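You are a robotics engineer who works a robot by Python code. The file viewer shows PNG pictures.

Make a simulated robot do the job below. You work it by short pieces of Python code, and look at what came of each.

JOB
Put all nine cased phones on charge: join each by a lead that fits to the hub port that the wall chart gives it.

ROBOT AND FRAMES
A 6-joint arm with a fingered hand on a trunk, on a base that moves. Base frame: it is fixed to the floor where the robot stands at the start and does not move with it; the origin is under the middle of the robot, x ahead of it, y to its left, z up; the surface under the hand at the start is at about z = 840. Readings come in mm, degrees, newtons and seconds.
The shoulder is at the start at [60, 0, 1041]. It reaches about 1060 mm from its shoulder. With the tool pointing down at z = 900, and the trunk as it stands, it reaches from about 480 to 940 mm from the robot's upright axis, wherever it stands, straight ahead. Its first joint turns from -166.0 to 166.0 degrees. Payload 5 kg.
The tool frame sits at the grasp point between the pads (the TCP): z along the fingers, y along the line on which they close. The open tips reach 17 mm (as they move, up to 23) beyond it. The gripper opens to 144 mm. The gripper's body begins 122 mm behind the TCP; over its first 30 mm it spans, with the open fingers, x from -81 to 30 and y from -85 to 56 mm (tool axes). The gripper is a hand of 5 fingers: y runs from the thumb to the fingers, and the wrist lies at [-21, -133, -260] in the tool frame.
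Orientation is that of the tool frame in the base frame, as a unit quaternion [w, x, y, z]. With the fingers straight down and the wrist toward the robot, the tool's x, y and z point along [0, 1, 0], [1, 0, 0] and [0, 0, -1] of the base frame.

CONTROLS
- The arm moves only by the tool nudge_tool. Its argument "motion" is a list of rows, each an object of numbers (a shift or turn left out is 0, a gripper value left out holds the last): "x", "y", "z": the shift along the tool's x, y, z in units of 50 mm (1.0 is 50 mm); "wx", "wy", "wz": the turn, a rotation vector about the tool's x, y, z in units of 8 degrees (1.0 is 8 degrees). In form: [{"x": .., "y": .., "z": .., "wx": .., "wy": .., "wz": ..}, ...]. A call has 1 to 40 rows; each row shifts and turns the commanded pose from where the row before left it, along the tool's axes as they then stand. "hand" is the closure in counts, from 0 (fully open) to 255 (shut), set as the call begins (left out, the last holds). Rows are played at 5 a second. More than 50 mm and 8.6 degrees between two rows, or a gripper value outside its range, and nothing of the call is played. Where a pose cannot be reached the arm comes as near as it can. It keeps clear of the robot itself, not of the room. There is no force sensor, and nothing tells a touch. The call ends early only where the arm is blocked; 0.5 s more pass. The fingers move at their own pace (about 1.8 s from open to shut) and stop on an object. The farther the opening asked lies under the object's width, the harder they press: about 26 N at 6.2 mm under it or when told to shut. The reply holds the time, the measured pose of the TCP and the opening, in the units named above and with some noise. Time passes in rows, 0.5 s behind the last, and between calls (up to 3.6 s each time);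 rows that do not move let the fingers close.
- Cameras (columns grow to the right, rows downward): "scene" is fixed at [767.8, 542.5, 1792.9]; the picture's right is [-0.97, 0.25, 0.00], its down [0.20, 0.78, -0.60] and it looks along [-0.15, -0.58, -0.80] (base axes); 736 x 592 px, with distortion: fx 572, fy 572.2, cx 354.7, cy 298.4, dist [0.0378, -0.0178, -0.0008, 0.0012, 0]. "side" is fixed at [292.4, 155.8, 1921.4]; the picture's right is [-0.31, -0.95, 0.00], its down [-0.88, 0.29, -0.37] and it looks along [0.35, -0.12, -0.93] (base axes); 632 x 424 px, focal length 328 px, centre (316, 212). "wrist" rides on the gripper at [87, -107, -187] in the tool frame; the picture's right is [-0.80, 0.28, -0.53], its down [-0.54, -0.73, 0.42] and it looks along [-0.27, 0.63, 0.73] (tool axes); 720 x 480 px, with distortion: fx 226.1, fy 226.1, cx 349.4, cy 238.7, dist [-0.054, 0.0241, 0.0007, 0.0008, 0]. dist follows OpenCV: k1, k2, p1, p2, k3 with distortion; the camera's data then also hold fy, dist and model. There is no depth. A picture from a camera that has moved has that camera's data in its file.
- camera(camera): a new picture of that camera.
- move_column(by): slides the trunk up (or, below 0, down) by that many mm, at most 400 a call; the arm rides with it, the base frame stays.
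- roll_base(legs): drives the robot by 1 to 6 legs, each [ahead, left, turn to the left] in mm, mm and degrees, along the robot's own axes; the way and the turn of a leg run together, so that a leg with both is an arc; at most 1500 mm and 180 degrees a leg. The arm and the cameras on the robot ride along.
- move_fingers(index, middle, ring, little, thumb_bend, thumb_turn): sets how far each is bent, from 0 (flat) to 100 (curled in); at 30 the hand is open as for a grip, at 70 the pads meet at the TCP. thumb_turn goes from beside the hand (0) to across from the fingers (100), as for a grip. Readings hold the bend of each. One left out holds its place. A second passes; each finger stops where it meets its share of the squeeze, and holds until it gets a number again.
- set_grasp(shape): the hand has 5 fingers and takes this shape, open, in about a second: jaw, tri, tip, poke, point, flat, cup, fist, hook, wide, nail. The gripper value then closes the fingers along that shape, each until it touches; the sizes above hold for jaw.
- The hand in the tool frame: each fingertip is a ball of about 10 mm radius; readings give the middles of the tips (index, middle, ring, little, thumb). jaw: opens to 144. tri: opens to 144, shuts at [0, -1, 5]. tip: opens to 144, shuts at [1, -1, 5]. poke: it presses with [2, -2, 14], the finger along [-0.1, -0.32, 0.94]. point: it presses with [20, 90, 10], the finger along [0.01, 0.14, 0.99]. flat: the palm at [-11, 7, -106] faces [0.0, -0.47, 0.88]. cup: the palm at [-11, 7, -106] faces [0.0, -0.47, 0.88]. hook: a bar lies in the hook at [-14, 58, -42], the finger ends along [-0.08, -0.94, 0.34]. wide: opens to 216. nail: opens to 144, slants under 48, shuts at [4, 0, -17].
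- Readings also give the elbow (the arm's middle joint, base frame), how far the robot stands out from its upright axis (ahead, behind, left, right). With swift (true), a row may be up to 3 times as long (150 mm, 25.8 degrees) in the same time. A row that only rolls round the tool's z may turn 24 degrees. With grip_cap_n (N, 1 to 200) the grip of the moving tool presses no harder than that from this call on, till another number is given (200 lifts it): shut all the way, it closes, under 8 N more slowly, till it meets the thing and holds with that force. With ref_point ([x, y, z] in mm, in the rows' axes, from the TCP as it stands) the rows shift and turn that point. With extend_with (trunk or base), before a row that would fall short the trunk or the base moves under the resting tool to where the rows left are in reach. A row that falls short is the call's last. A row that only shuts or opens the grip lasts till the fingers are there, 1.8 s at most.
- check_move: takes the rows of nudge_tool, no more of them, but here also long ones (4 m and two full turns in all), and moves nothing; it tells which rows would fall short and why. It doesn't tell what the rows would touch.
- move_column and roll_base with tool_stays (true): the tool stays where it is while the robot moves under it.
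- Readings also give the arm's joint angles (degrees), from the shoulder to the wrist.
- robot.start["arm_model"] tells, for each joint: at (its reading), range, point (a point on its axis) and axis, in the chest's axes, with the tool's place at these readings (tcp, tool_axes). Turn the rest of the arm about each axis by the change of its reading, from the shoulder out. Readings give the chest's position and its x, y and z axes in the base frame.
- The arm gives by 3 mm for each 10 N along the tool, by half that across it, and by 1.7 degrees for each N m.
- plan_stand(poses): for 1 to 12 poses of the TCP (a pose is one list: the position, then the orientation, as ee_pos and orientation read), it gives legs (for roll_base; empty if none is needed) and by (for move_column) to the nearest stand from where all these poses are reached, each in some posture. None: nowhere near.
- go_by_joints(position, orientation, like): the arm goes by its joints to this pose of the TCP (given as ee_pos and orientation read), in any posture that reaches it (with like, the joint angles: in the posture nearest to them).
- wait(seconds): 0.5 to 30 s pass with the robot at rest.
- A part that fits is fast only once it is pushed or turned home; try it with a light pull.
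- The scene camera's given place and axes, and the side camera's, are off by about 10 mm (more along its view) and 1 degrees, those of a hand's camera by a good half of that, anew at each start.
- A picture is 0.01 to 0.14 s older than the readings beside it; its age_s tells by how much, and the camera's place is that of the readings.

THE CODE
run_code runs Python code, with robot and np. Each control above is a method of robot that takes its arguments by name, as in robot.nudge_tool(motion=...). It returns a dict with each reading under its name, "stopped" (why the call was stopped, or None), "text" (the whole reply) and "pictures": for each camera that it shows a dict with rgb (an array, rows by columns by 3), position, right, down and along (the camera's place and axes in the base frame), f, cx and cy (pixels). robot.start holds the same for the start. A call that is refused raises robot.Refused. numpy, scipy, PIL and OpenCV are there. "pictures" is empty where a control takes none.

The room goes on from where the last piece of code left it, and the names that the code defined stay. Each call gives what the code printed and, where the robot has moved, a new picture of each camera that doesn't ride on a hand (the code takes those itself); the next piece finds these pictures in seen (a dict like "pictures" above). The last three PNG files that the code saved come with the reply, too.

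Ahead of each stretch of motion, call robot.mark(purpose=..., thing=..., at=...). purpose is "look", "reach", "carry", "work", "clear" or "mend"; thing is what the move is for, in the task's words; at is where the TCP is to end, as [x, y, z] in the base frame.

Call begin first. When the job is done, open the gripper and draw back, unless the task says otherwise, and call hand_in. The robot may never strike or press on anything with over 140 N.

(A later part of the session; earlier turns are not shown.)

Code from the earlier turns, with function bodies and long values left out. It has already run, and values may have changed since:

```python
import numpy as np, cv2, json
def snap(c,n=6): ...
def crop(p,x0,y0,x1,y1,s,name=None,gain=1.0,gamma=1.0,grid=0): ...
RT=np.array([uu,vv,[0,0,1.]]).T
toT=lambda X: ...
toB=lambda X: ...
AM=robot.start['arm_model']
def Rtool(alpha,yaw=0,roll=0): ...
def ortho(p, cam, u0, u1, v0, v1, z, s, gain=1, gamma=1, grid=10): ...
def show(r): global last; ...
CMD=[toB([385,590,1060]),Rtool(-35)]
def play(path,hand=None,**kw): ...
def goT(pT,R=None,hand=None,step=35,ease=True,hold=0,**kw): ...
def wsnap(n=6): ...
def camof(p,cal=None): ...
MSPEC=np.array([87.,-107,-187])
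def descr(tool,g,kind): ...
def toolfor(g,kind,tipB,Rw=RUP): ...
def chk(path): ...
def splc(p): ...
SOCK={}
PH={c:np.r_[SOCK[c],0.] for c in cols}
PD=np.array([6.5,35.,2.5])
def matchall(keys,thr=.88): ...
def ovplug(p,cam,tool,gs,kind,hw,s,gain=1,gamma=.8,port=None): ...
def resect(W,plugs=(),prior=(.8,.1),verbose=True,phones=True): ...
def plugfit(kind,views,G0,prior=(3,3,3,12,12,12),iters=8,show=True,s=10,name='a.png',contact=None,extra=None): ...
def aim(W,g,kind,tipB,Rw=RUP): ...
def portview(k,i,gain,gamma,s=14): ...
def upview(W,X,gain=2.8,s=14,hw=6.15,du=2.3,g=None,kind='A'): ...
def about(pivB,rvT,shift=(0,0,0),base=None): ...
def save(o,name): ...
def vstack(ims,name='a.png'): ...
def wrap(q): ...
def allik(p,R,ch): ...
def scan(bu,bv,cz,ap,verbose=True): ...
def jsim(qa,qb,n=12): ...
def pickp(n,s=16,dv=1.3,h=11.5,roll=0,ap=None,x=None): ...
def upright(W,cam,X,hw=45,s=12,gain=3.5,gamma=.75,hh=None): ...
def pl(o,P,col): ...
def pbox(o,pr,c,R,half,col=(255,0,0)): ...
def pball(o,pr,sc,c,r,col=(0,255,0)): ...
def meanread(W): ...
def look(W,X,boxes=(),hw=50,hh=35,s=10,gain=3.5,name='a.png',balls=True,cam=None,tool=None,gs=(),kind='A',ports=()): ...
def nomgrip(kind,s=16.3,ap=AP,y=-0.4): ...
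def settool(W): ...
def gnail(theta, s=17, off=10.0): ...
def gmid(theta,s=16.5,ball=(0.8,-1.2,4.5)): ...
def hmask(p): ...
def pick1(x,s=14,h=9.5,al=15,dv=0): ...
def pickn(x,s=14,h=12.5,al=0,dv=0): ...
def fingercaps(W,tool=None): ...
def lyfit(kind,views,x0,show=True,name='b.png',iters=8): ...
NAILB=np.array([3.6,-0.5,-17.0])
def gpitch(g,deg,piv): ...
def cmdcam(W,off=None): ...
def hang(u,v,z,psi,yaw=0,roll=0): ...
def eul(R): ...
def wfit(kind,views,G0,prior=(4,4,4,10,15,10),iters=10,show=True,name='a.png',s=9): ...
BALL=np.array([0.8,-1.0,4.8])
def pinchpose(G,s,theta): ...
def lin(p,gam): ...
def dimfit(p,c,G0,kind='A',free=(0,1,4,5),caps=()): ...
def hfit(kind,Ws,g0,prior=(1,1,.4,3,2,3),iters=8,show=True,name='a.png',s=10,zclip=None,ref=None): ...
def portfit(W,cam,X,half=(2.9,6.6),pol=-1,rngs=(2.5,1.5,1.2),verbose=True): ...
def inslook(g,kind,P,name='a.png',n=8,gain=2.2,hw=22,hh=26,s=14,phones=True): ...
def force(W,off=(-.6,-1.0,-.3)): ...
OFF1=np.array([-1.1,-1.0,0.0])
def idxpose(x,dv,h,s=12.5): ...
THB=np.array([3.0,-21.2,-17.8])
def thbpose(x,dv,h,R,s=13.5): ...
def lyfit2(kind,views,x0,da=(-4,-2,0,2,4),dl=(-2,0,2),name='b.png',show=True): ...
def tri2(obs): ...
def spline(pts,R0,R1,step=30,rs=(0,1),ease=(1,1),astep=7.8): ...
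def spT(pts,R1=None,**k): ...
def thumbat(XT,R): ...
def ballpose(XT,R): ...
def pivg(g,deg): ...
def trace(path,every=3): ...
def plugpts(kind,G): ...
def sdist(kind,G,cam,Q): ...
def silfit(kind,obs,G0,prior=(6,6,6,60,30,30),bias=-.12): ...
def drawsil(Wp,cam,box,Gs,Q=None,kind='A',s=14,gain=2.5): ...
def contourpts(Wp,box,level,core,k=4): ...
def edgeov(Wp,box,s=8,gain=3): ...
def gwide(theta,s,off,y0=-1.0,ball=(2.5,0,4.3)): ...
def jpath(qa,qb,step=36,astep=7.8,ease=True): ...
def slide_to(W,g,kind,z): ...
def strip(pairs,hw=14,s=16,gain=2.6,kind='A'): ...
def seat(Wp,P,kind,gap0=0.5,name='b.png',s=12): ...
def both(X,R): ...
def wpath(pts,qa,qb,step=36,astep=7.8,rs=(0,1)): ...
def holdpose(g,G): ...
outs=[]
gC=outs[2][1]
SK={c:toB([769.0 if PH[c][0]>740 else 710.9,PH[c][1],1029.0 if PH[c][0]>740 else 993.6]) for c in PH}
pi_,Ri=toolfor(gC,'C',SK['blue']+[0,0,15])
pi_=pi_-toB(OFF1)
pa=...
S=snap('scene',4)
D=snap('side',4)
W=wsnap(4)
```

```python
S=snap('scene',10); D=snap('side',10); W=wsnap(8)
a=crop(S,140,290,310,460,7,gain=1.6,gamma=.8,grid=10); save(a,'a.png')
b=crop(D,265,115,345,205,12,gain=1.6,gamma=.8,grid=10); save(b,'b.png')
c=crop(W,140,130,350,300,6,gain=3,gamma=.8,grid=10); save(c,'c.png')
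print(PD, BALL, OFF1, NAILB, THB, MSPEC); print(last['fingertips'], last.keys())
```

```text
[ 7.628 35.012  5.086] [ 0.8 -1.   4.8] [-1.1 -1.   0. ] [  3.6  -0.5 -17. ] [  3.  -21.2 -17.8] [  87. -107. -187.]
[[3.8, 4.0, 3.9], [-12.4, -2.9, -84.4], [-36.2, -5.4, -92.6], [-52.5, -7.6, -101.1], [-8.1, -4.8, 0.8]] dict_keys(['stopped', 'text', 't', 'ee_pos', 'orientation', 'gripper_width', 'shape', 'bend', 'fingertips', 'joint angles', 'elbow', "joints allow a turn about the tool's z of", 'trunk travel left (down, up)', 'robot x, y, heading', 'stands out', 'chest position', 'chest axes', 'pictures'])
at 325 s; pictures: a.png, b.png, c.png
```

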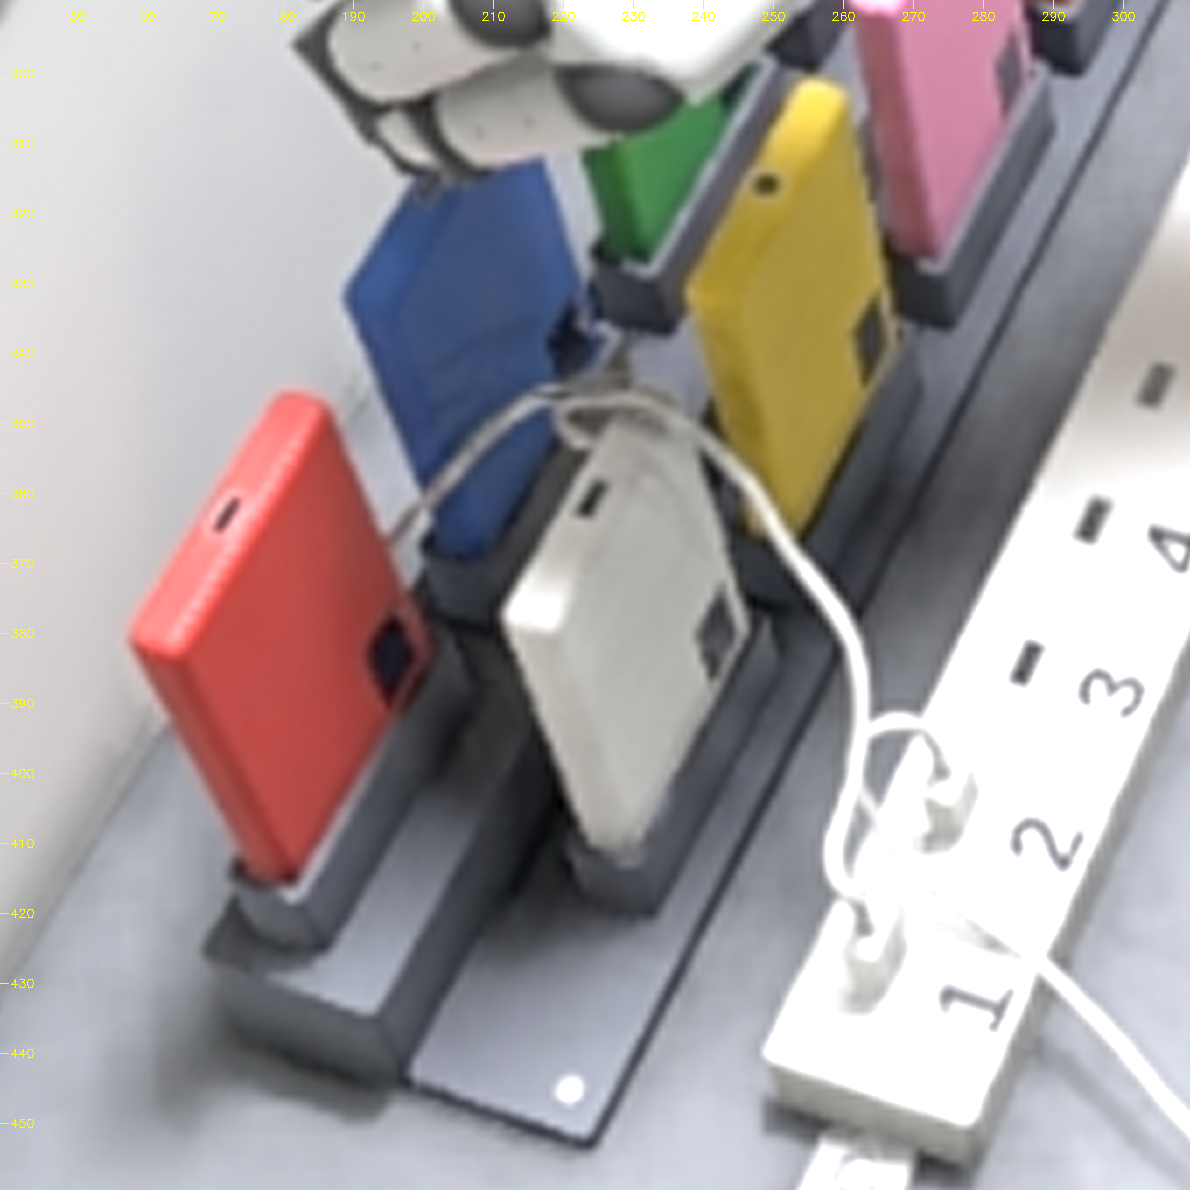

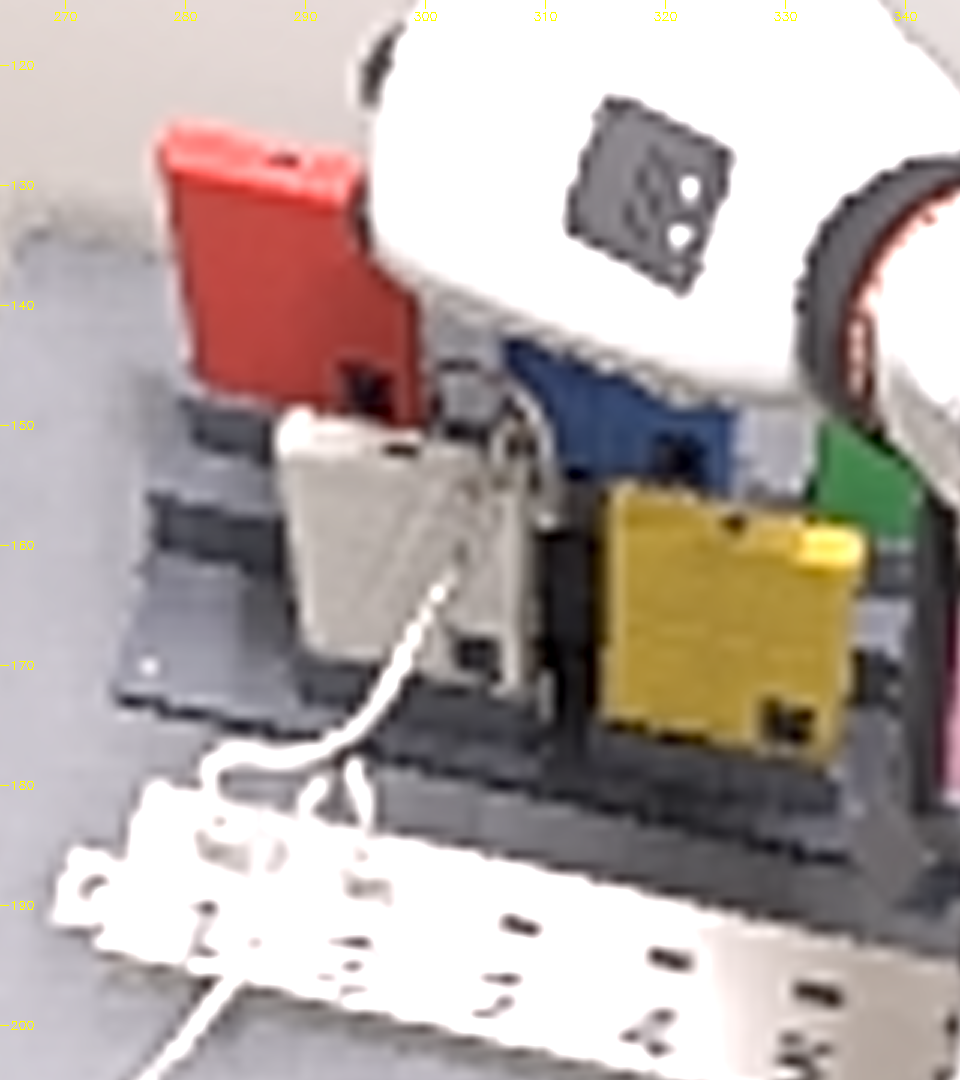

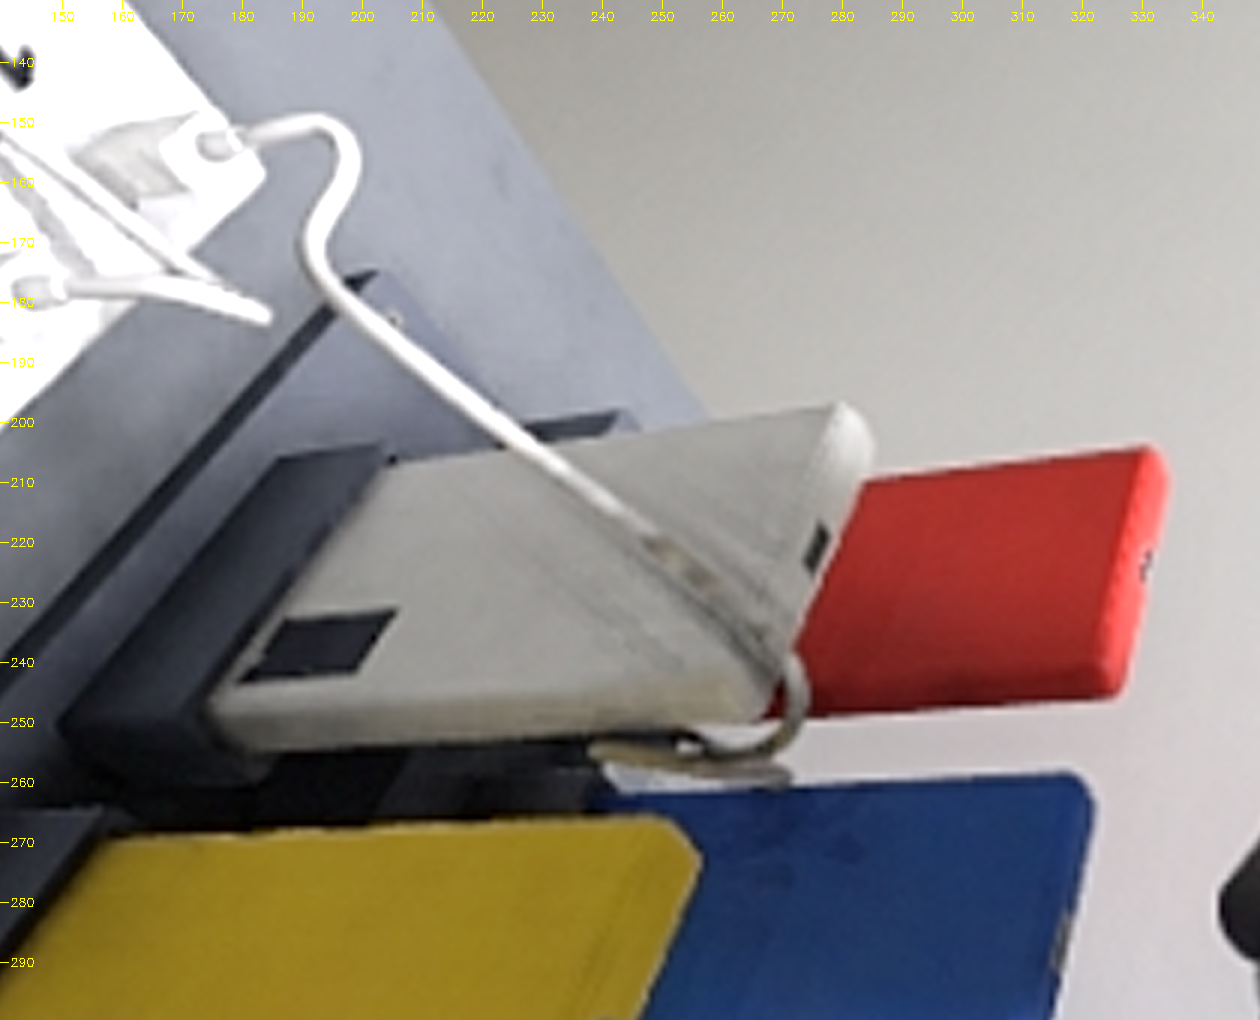

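```python
resect(W)
cS=camof(S); cD=camof(D); cW=W['camr']
def dens(P,n=200):
    P=np.array(P,float); d=np.r_[0,np.cumsum(np.linalg.norm(np.diff(P,axis=0),axis=1))]; t=np.linspace(0,d[-1],n)
    return np.array([np.interp(t,d,P[:,k]) for k in range(P.shape[1])]).T
def rayof(c,uv):
    d=np.array(c.ray(np.array(uv,float))).ravel(); return d/np.linalg.norm(d)
def tripoly(c1,P1,c2,P2,rng=(50,1500)):
    Q=dens(P2,300); out=[]
    for uv in P1:
        d=rayof(c1,uv); t=np.arange(rng[0],rng[1],.5); X=c1.pos+t[:,None]*d; p=c2.proj(X)
        dd=np.linalg.norm(p[:,None]-Q[None],axis=2).min(1); i=np.nanargmin(dd); out.append(np.r_[toT(X[i]),dd[i]])
    return np.array(out)
w1=[(175.5,153.8),(191.3,149.6),(198,156.3),(192.1,169.6),(197.1,178.8),(210,190),(223,201.3),(236,211),(249.6,220.4),(268,238)]
s1=[(263.9,423.1),(260,418),(258.9,413.9),(260.5,405),(262.4,395.3),(262.3,386),(261,379.6),(255,369),(248.1,361),(238.1,349.6),(228.1,346)]
print(tripoly(cW,w1,cS,s1,(150,420)).round(1))
w2=[(146,177.5),(160,177.3),(170,178),(184,182.5)]
s2=[(274,400),(272.5,394.5),(268,392.3),(263,394)]
print(tripoly(cW,w2,cS,s2,(150,420)).round(1))
print(toT(cW.pos))
```

```text
resect n 4 6 cost 54/205 d [ 0.959  0.305  0.082  0.007 -0.148 -0.009] tool [ 765.943  430.894 1071.873] -cmd [ 0.826 -0.68  -0.25 ] rot [-0.049  0.088 -0.173]
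[[636.7 517.7 896.3   0.1]
 [637.3 521.2 914.9   0.2]
 [642.1 512.6 925.6   0. ]
 [646.4 494.8 926.5   0.1]
 [649.5 480.6 939.8   0.1]
 [656.8 469.8 955.9   0. ]
 [666.6 463.3 966.9   0. ]
 [676.8 459.8 975.9   0.2]
 [686.9 456.2 986.1   0.1]
 [708.6 452.  995.4   0.1]]
[[635.7 473.9 895.7   0.3]
 [637.5 472.7 912.4   0. ]
 [640.8 474.7 919.5   0. ]
 [650.9 480.7 922.1   0.3]]
[ 565.55   320.42  1126.633]
at 325 s; pictures: none, as the robot has not moved
```

```python
for X,R in [((673,465,953),Rtool(45)),((650,520,1200),Rtool(35,20)),((480,590,1180),Rtool(15,55)),((280,590,980),Rtool(5,80)),((335,590,860),Rtool(5,80)),((335,590,860),Rtool(5,80,-20)),((335,590,860),Rtool(5,80,20)),((335,590,860),Rtool(0,-90))]:
    print(X,both(np.array(X,float),R))
print(AM['range'])
path=spT([(700,448,1058),(648,463,1015),(645,465,981)],Rtool(45),step=32)
chk(path); print([toT(p).round() for p,R in path])
robot.mark(purpose='mend',thing="lead 1's cord (blue phone), to draw its fallen phone plug out from behind the phones",at=toB([673,465,953]).tolist())
play(path,200,grip_cap_n=26)
W=wsnap(5); resect(W); S=snap('scene',4)
o=look(W,toB([663,465,963]),hw=70,hh=50,s=6,gain=2.5,name='a.png')
crop(S,140,290,340,460,6,'b.png',gain=1.3,gamma=.8,grid=10)
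print(W['camr'].proj(toB(np.array([[656.8,469.8,955.9],[666.6,463.3,966.9]]))))
crop(W,150,150,450,400,4,'c.png',gain=2.5,gamma=.8,grid=20)
```

```text
(673, 465, 953) [ 22  28 104 -79 -33  14] s0.19 | [  22   28  104   84   33 -183] s0.19
(650, 520, 1200) [  21   26   67 -111  -79   81] s0.27 | [  21   26   67   24   79 -144] s0.28
(480, 590, 1180) [  10   32   56  -97 -125  101] s0.20 | [  10   32   56   -5  125 -166] s0.23
(280, 590, 980) [  -5   22   98 -119 -102   68] s0.37 | [  -5   22   98   -2  102 -175] s0.38
(335, 590, 860) [  -2   38   92 -124  -92   57] s0.35 | [  -2   38   92    2   92 -178] s0.36
(335, 590, 860) [  -9   27  106 -143  -66   56] s0.38 | [  -9   27  106    1   66 -160] s0.39
(335, 590, 860) [   3   52   77 -103 -120   69] s0.28 | [   3   52   77   -5  120 -193] s0.30
(335, 590, 860) [-24  16 129 -78  38 106] s0.23 | [-24  16 129 121 -38 -54] s0.24
[[-164.0, 164.0], [-84.0, 118.0], [0.0, 0.0], [2.0, 147.0], [-164.0, 164.0], [-164.0, 164.0], [-172.0, 172.0]]
   rows 7 max joint step 7 smin 0.19 [ 21.  19.  85. -94. -45.  17.] [ 28.  30. 109. -81. -33.  47.] cam z min 1052
[array([ 749.,  436., 1070.]), array([ 725.,  442., 1066.]), array([ 697.,  449., 1057.]), array([ 670.,  456., 1041.]), array([ 650.,  462., 1020.]), array([644., 465., 997.]), array([645., 465., 981.])]
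t 326.6 T [645.372 465.672 979.6  ] alpha 45.0 y [ 0.003  1.    -0.005] w 31.5 stop None q [21.0, 21.4, 0.0, 108.9, -80.9, -32.4, 16.7] chest [50.5, 203.1, 1100.7]
   n 7 cmd [645. 465. 981.] meas-cmd [ 0.372  0.672 -1.4  ] rot [-0.281  0.027 -0.175] tips [0.3, 26.1, 6.1] [0.2, -26.4, 3.4]
resect n 11 5 cost 31/112 d [ 0.735 -1.887  0.085 -0.009 -0.071 -0.002] tool [644.922 464.603 980.231] -cmd [-0.078 -0.397 -0.769] rot [-0.297  0.066 -0.198]
[[336.537 283.007]
 [345.751 294.33 ]]
at 327 s; pictures: scene, side, a.png, b.png, c.png
```

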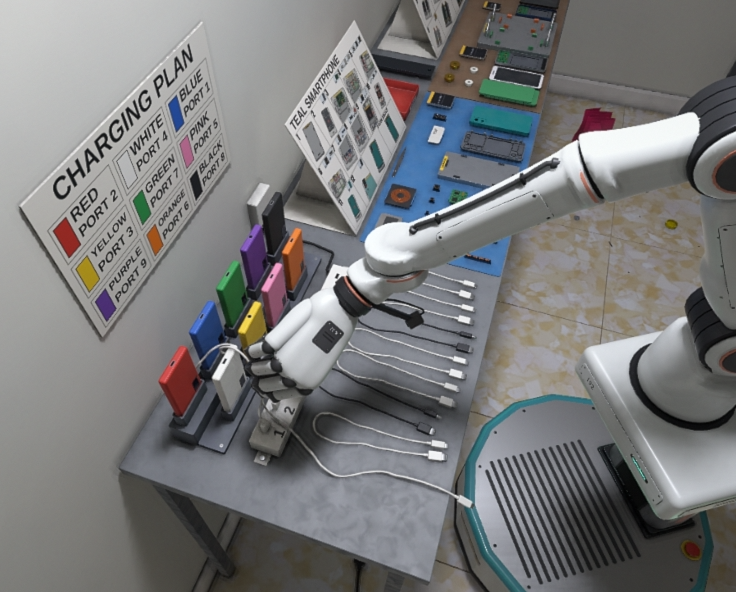

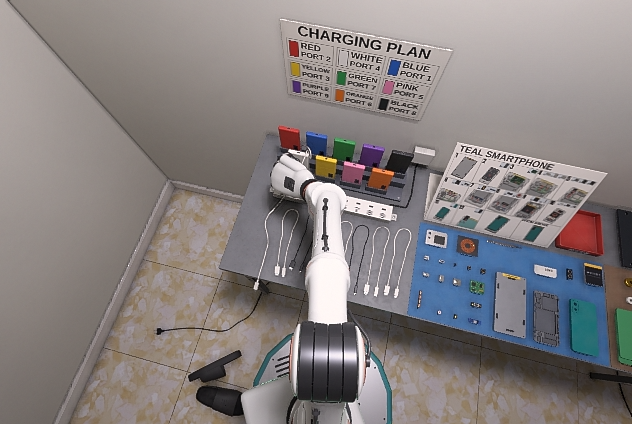

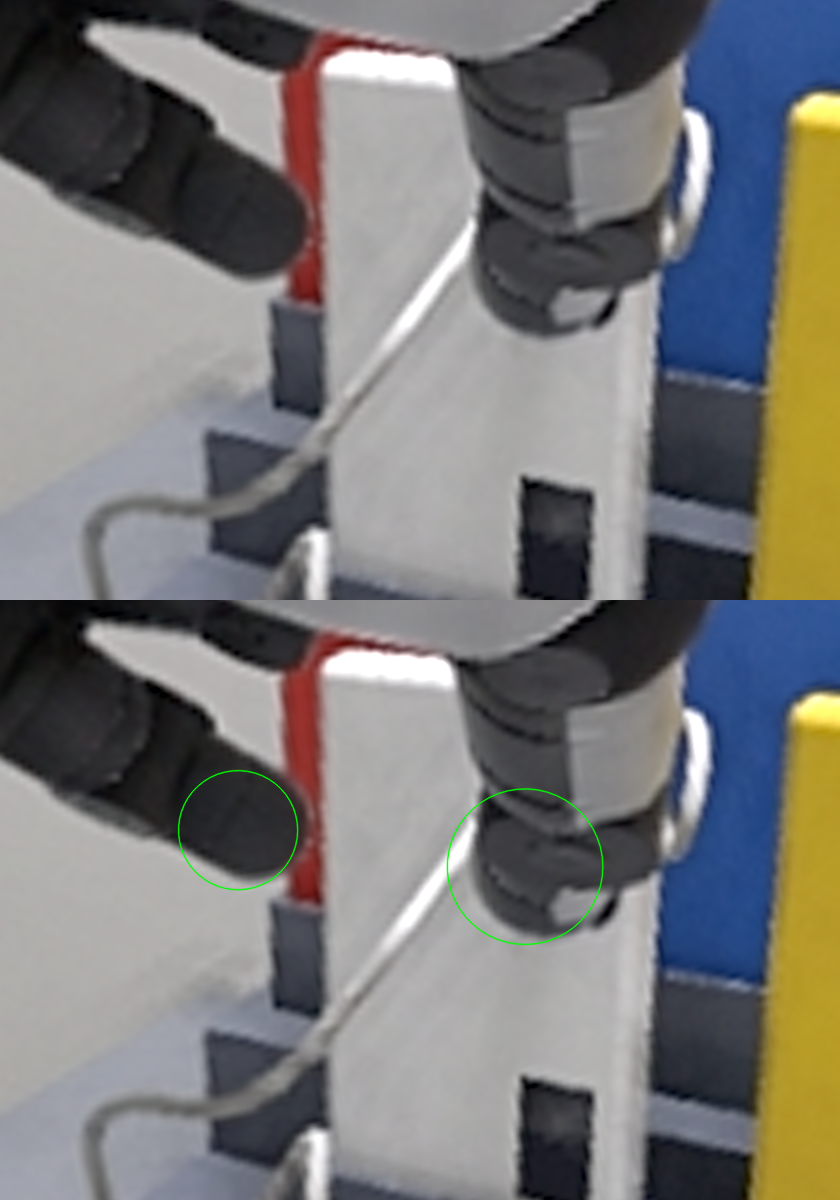

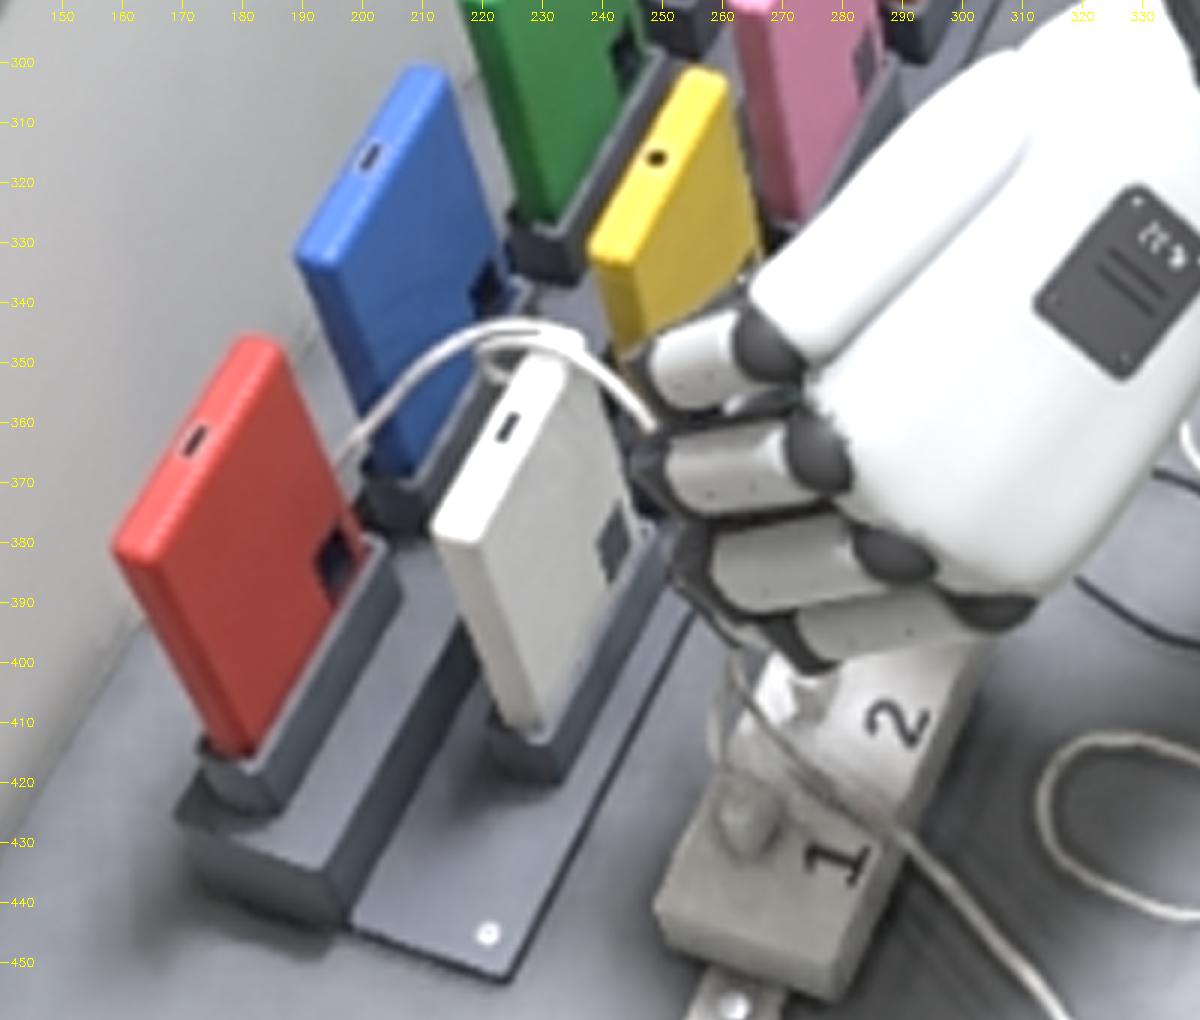

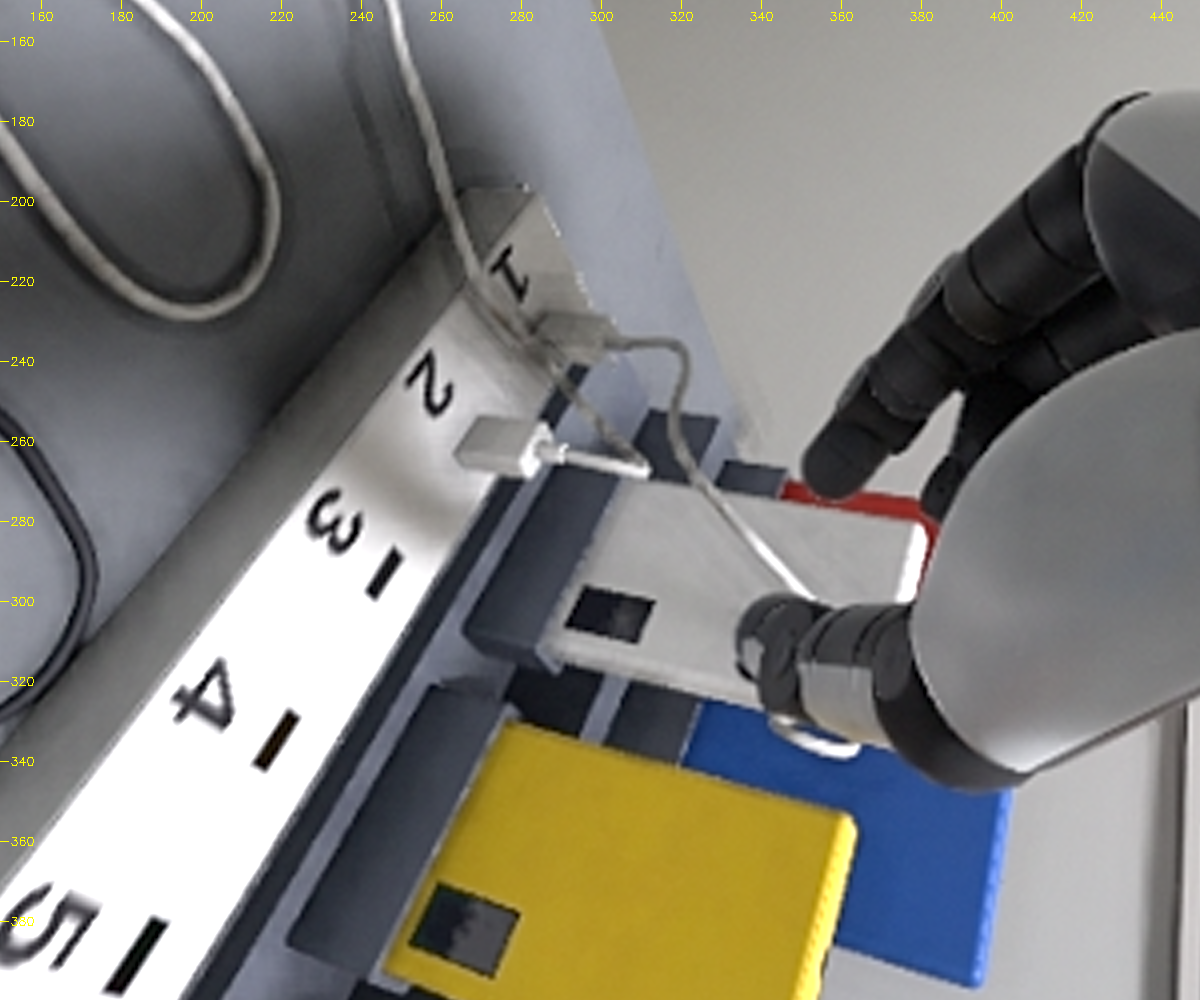

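```python
goT((673,465,953),step=20)
play([tuple(CMD)]*2,252,grip_cap_n=9)
W=wsnap(5); resect(W); S=snap('scene',4)
o=look(W,toB([663,465,963]),hw=70,hh=50,s=6,gain=2.5,name='a.png')
```

```text
t 327.6 T [673.729 464.36  951.9  ] alpha 44.8 y [ 0.004  1.    -0.003] w 31.5 stop None q [21.7, 27.7, 0.0, 103.9, -79.0, -33.1, 14.5] chest [50.6, 203.1, 1100.8]
   n 3 cmd [673. 465. 953.] meas-cmd [ 0.729 -0.64  -1.1  ] rot [-0.168  0.171 -0.247] tips [0.3, 26.1, 6.1] [0.2, -26.4, 3.4]
t 329.5 T [673.082 463.704 951.6  ] alpha 44.8 y [ 0.004  1.    -0.003] w 0.0 stop None q [21.7, 27.7, 0.0, 104.0, -78.7, -33.1, 14.1] chest [50.6, 203.1, 1100.7]
   n 2 cmd [673. 465. 953.] meas-cmd [ 0.082 -1.296 -1.4  ] rot [-0.168  0.171 -0.247] tips [2.9, 4.9, 5.9] [0.6, -10.0, 5.6]
resect n 10 5 cost 37/105 d [ 0.106 -0.822 -0.814 -0.038  0.019  0.007] tool [672.623 463.909 952.208] -cmd [-0.377 -1.091 -0.792] rot [-0.299  0.016 -0.257]
at 329 s; pictures: scene, side, a.png
```

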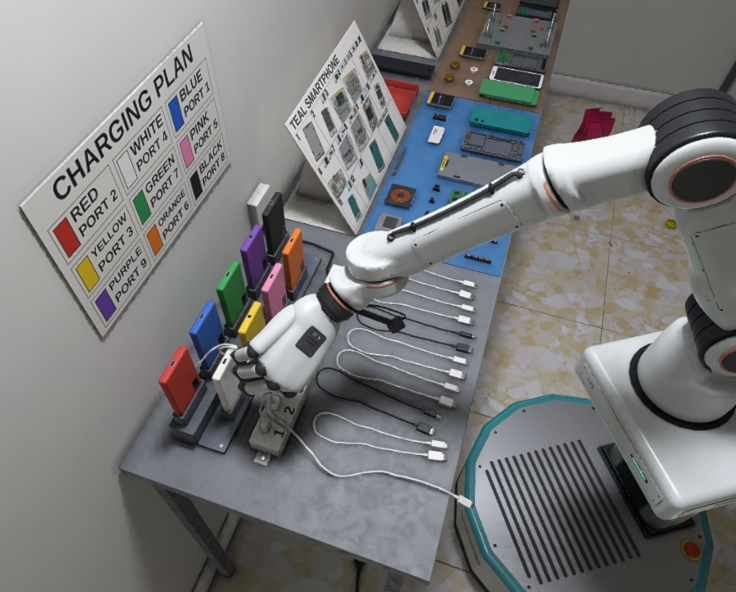

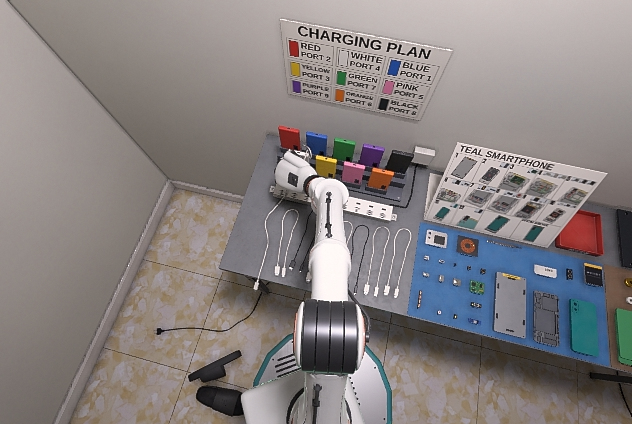

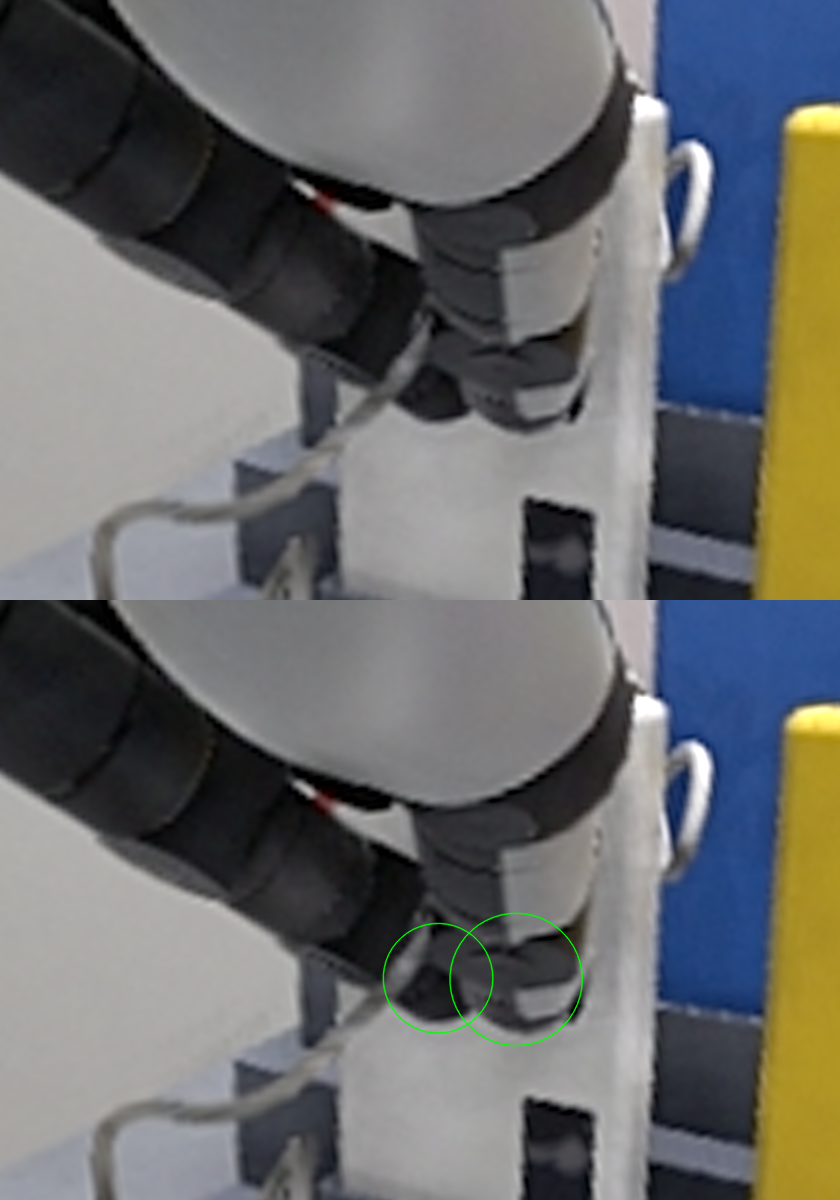

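```python
robot.mark(purpose='mend',thing="lead 1's cord, lifted so its phone plug clears the phones",at=toB([655,485,1150]).tolist())
path=spT([(668,468,1010),(664,475,1080),(655,485,1150)],Rtool(38,15),step=25); chk(path)
play(path)
W=wsnap(5); S=snap('scene',4)
crop(S,100,150,400,460,4,'b.png',gain=1.2,gamma=.8,grid=20)
crop(W,100,80,500,400,3,'c.png',gain=2.,gamma=.8,grid=20)
```

```text
rows 11 max joint step 7 smin 0.19 [  22.   21.   81. -111.  -67.   18.] [ 24.  27. 104. -82. -34.  68.] cam z min 1035
t 332.3 T [ 656.049  483.414 1149.1  ] alpha 37.0 y [-0.259  0.966 -0.001] w 0.0 stop None q [24.0, 21.5, 0.0, 80.5, -110.8, -66.8, 67.8] chest [50.6, 203.1, 1100.7]
   n 11 cmd [ 655.  485. 1150.] meas-cmd [ 1.049 -1.586 -0.9  ] rot [-0.064  0.043 -0.018] tips [1.8, 5.5, 5.4] [0.2, -9.6, 5.2]
at 333 s; pictures: scene, side, b.png, c.png
```

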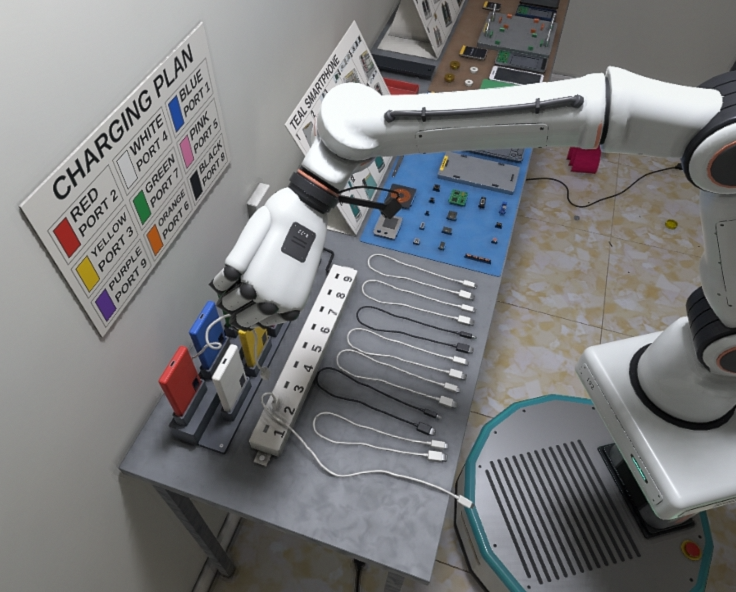

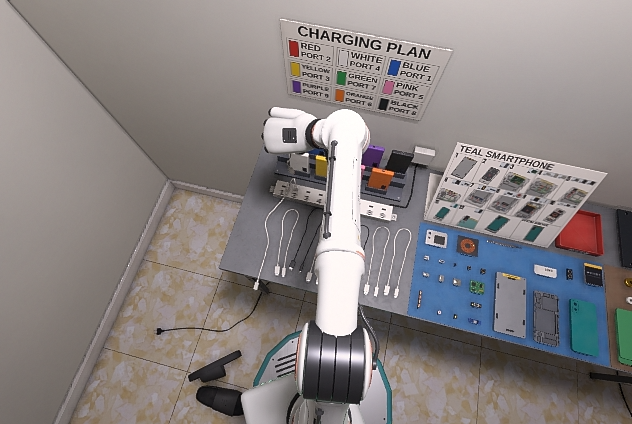

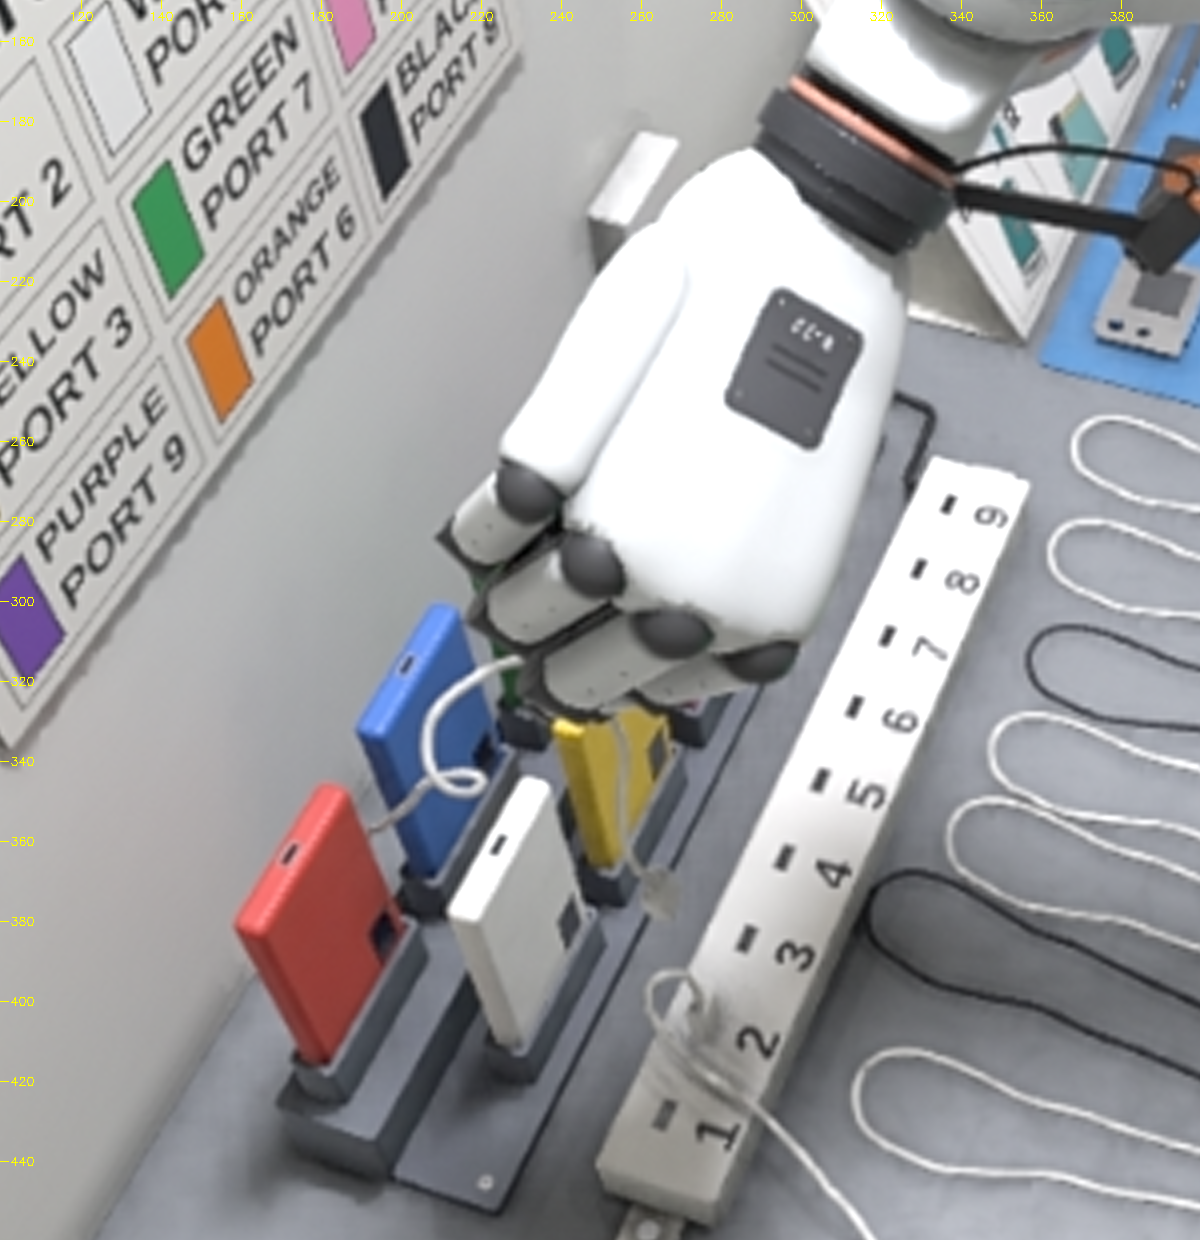

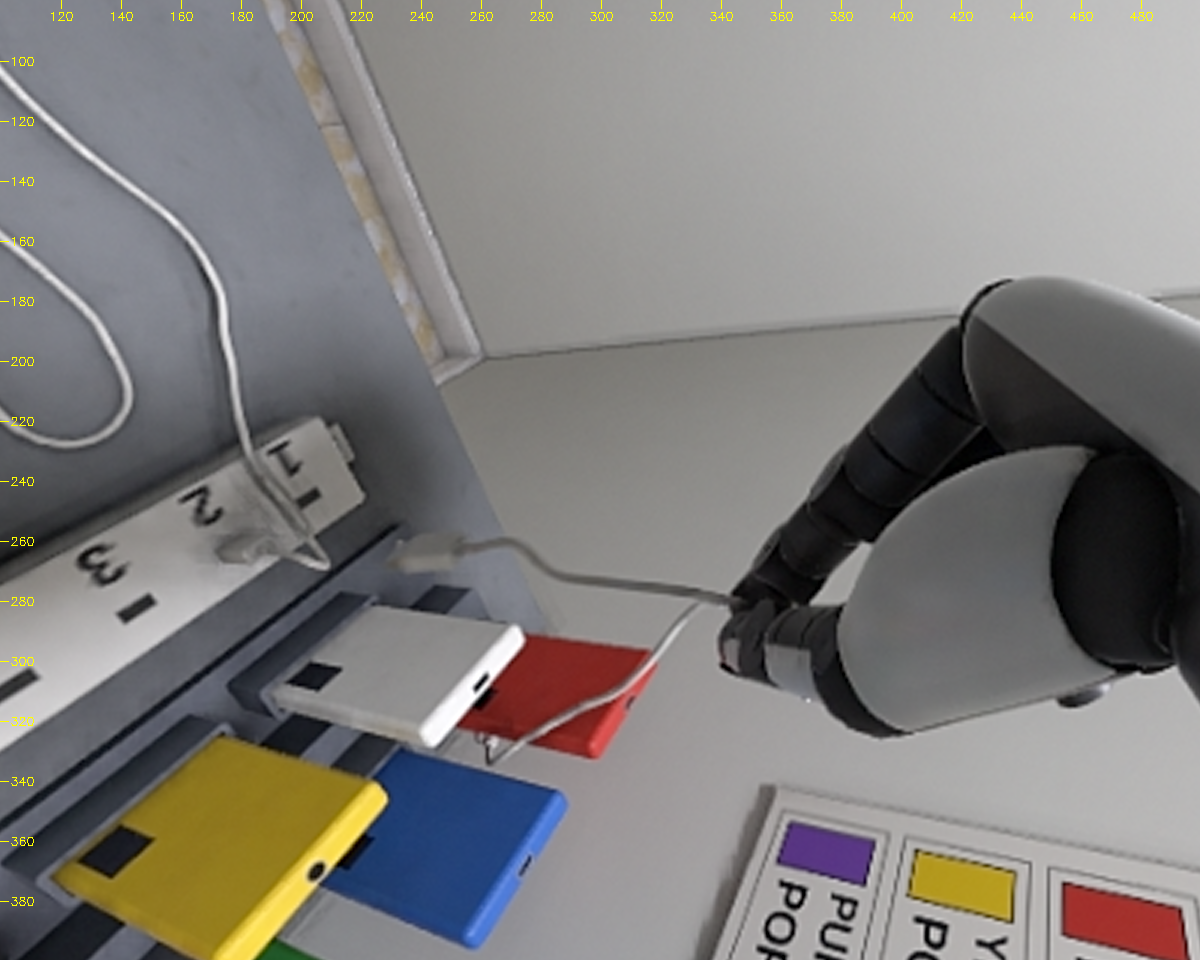

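```python
path=spT([(652,487,1230),(625,505,1310),(550,560,1335),(440,600,1290),(365,612,1230)],Rtool(15,65),step=30,rs=(.25,1)); chk(path); trace(path,3)
o=ortho(S,camof(S),270,700,400,680,843,3,gain=1.3,grid=20); save(o,'a.png')
```

```text
rows 22 max joint step 8 smin 0.15 [   3.   19.   41. -113. -130.   70.] [ 24.  28.  79. -93. -68. 112.] cam z min 1256
   0 [ 655.  485. 1162.] [  24.   21.   79. -111.  -68.   70.] e 0.0 s 0.31 step 2
   3 [ 654.  486. 1214.] [  24.   21.   73. -112.  -73.   78.] e 0.0 s 0.29 step 3
   6 [ 639.  494. 1284.] [  23.   21.   62. -112.  -83.   89.] e 0.0 s 0.25 step 5
   9 [ 589.  534. 1333.] [  19.   26.   45. -105. -105.  104.] e 0.0 s 0.17 step 7
   12 [ 516.  577. 1328.] [  13.   27.   42.  -97. -120.  112.] e 0.0 s 0.15 step 4
   15 [ 448.  598. 1295.] [   9.   24.   51.  -93. -128.  111.] e 0.0 s 0.18 step 3
   18 [ 396.  608. 1257.] [   5.   21.   61.  -93. -130.  106.] e 0.0 s 0.21 step 3
   21 [ 365.  612. 1230.] [   3.   19.   67.  -95. -129.  102.] e 0.0 s 0.24 step 2
at 333 s; pictures: a.png
```

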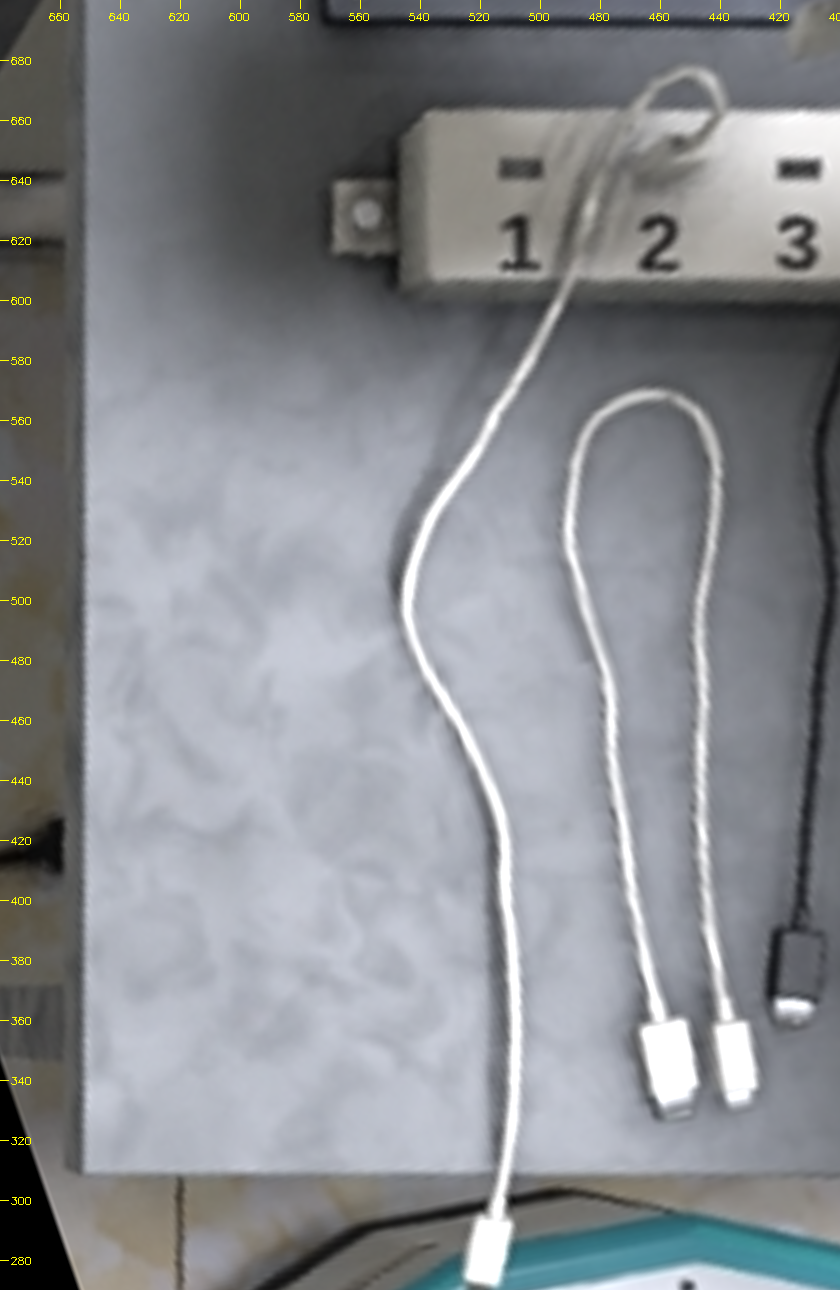

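```python
robot.mark(purpose='mend',thing="lead 1, lifted free of the phones and taken to the clear part of the table",at=toB([365,612,1230]).tolist())
pathL=path
play(pathL[:9])
W=wsnap(4); S=snap('scene',4)
crop(S,60,100,460,500,3,'b.png',gain=1.2,gamma=.8,grid=20)
crop(W,100,80,500,400,3,'c.png',gain=2.,gamma=.8,grid=20)
```

```text
t 335.5 T [ 611.73   515.489 1323.3  ] alpha 33.0 y [-0.387  0.922 -0.027] w 0.0 stop None q [20.8, 24.8, 0.0, 49.6, -108.4, -98.1, 99.5] chest [50.4, 203.3, 1100.7]
   n 9 cmd [ 610.045  516.97  1323.306] meas-cmd [ 1.685 -1.482 -0.006] rot [-0.093 -0.266 -0.036] tips [1.8, 5.5, 5.4] [0.2, -9.6, 5.2]
at 337 s; pictures: scene, side, b.png, c.png
```

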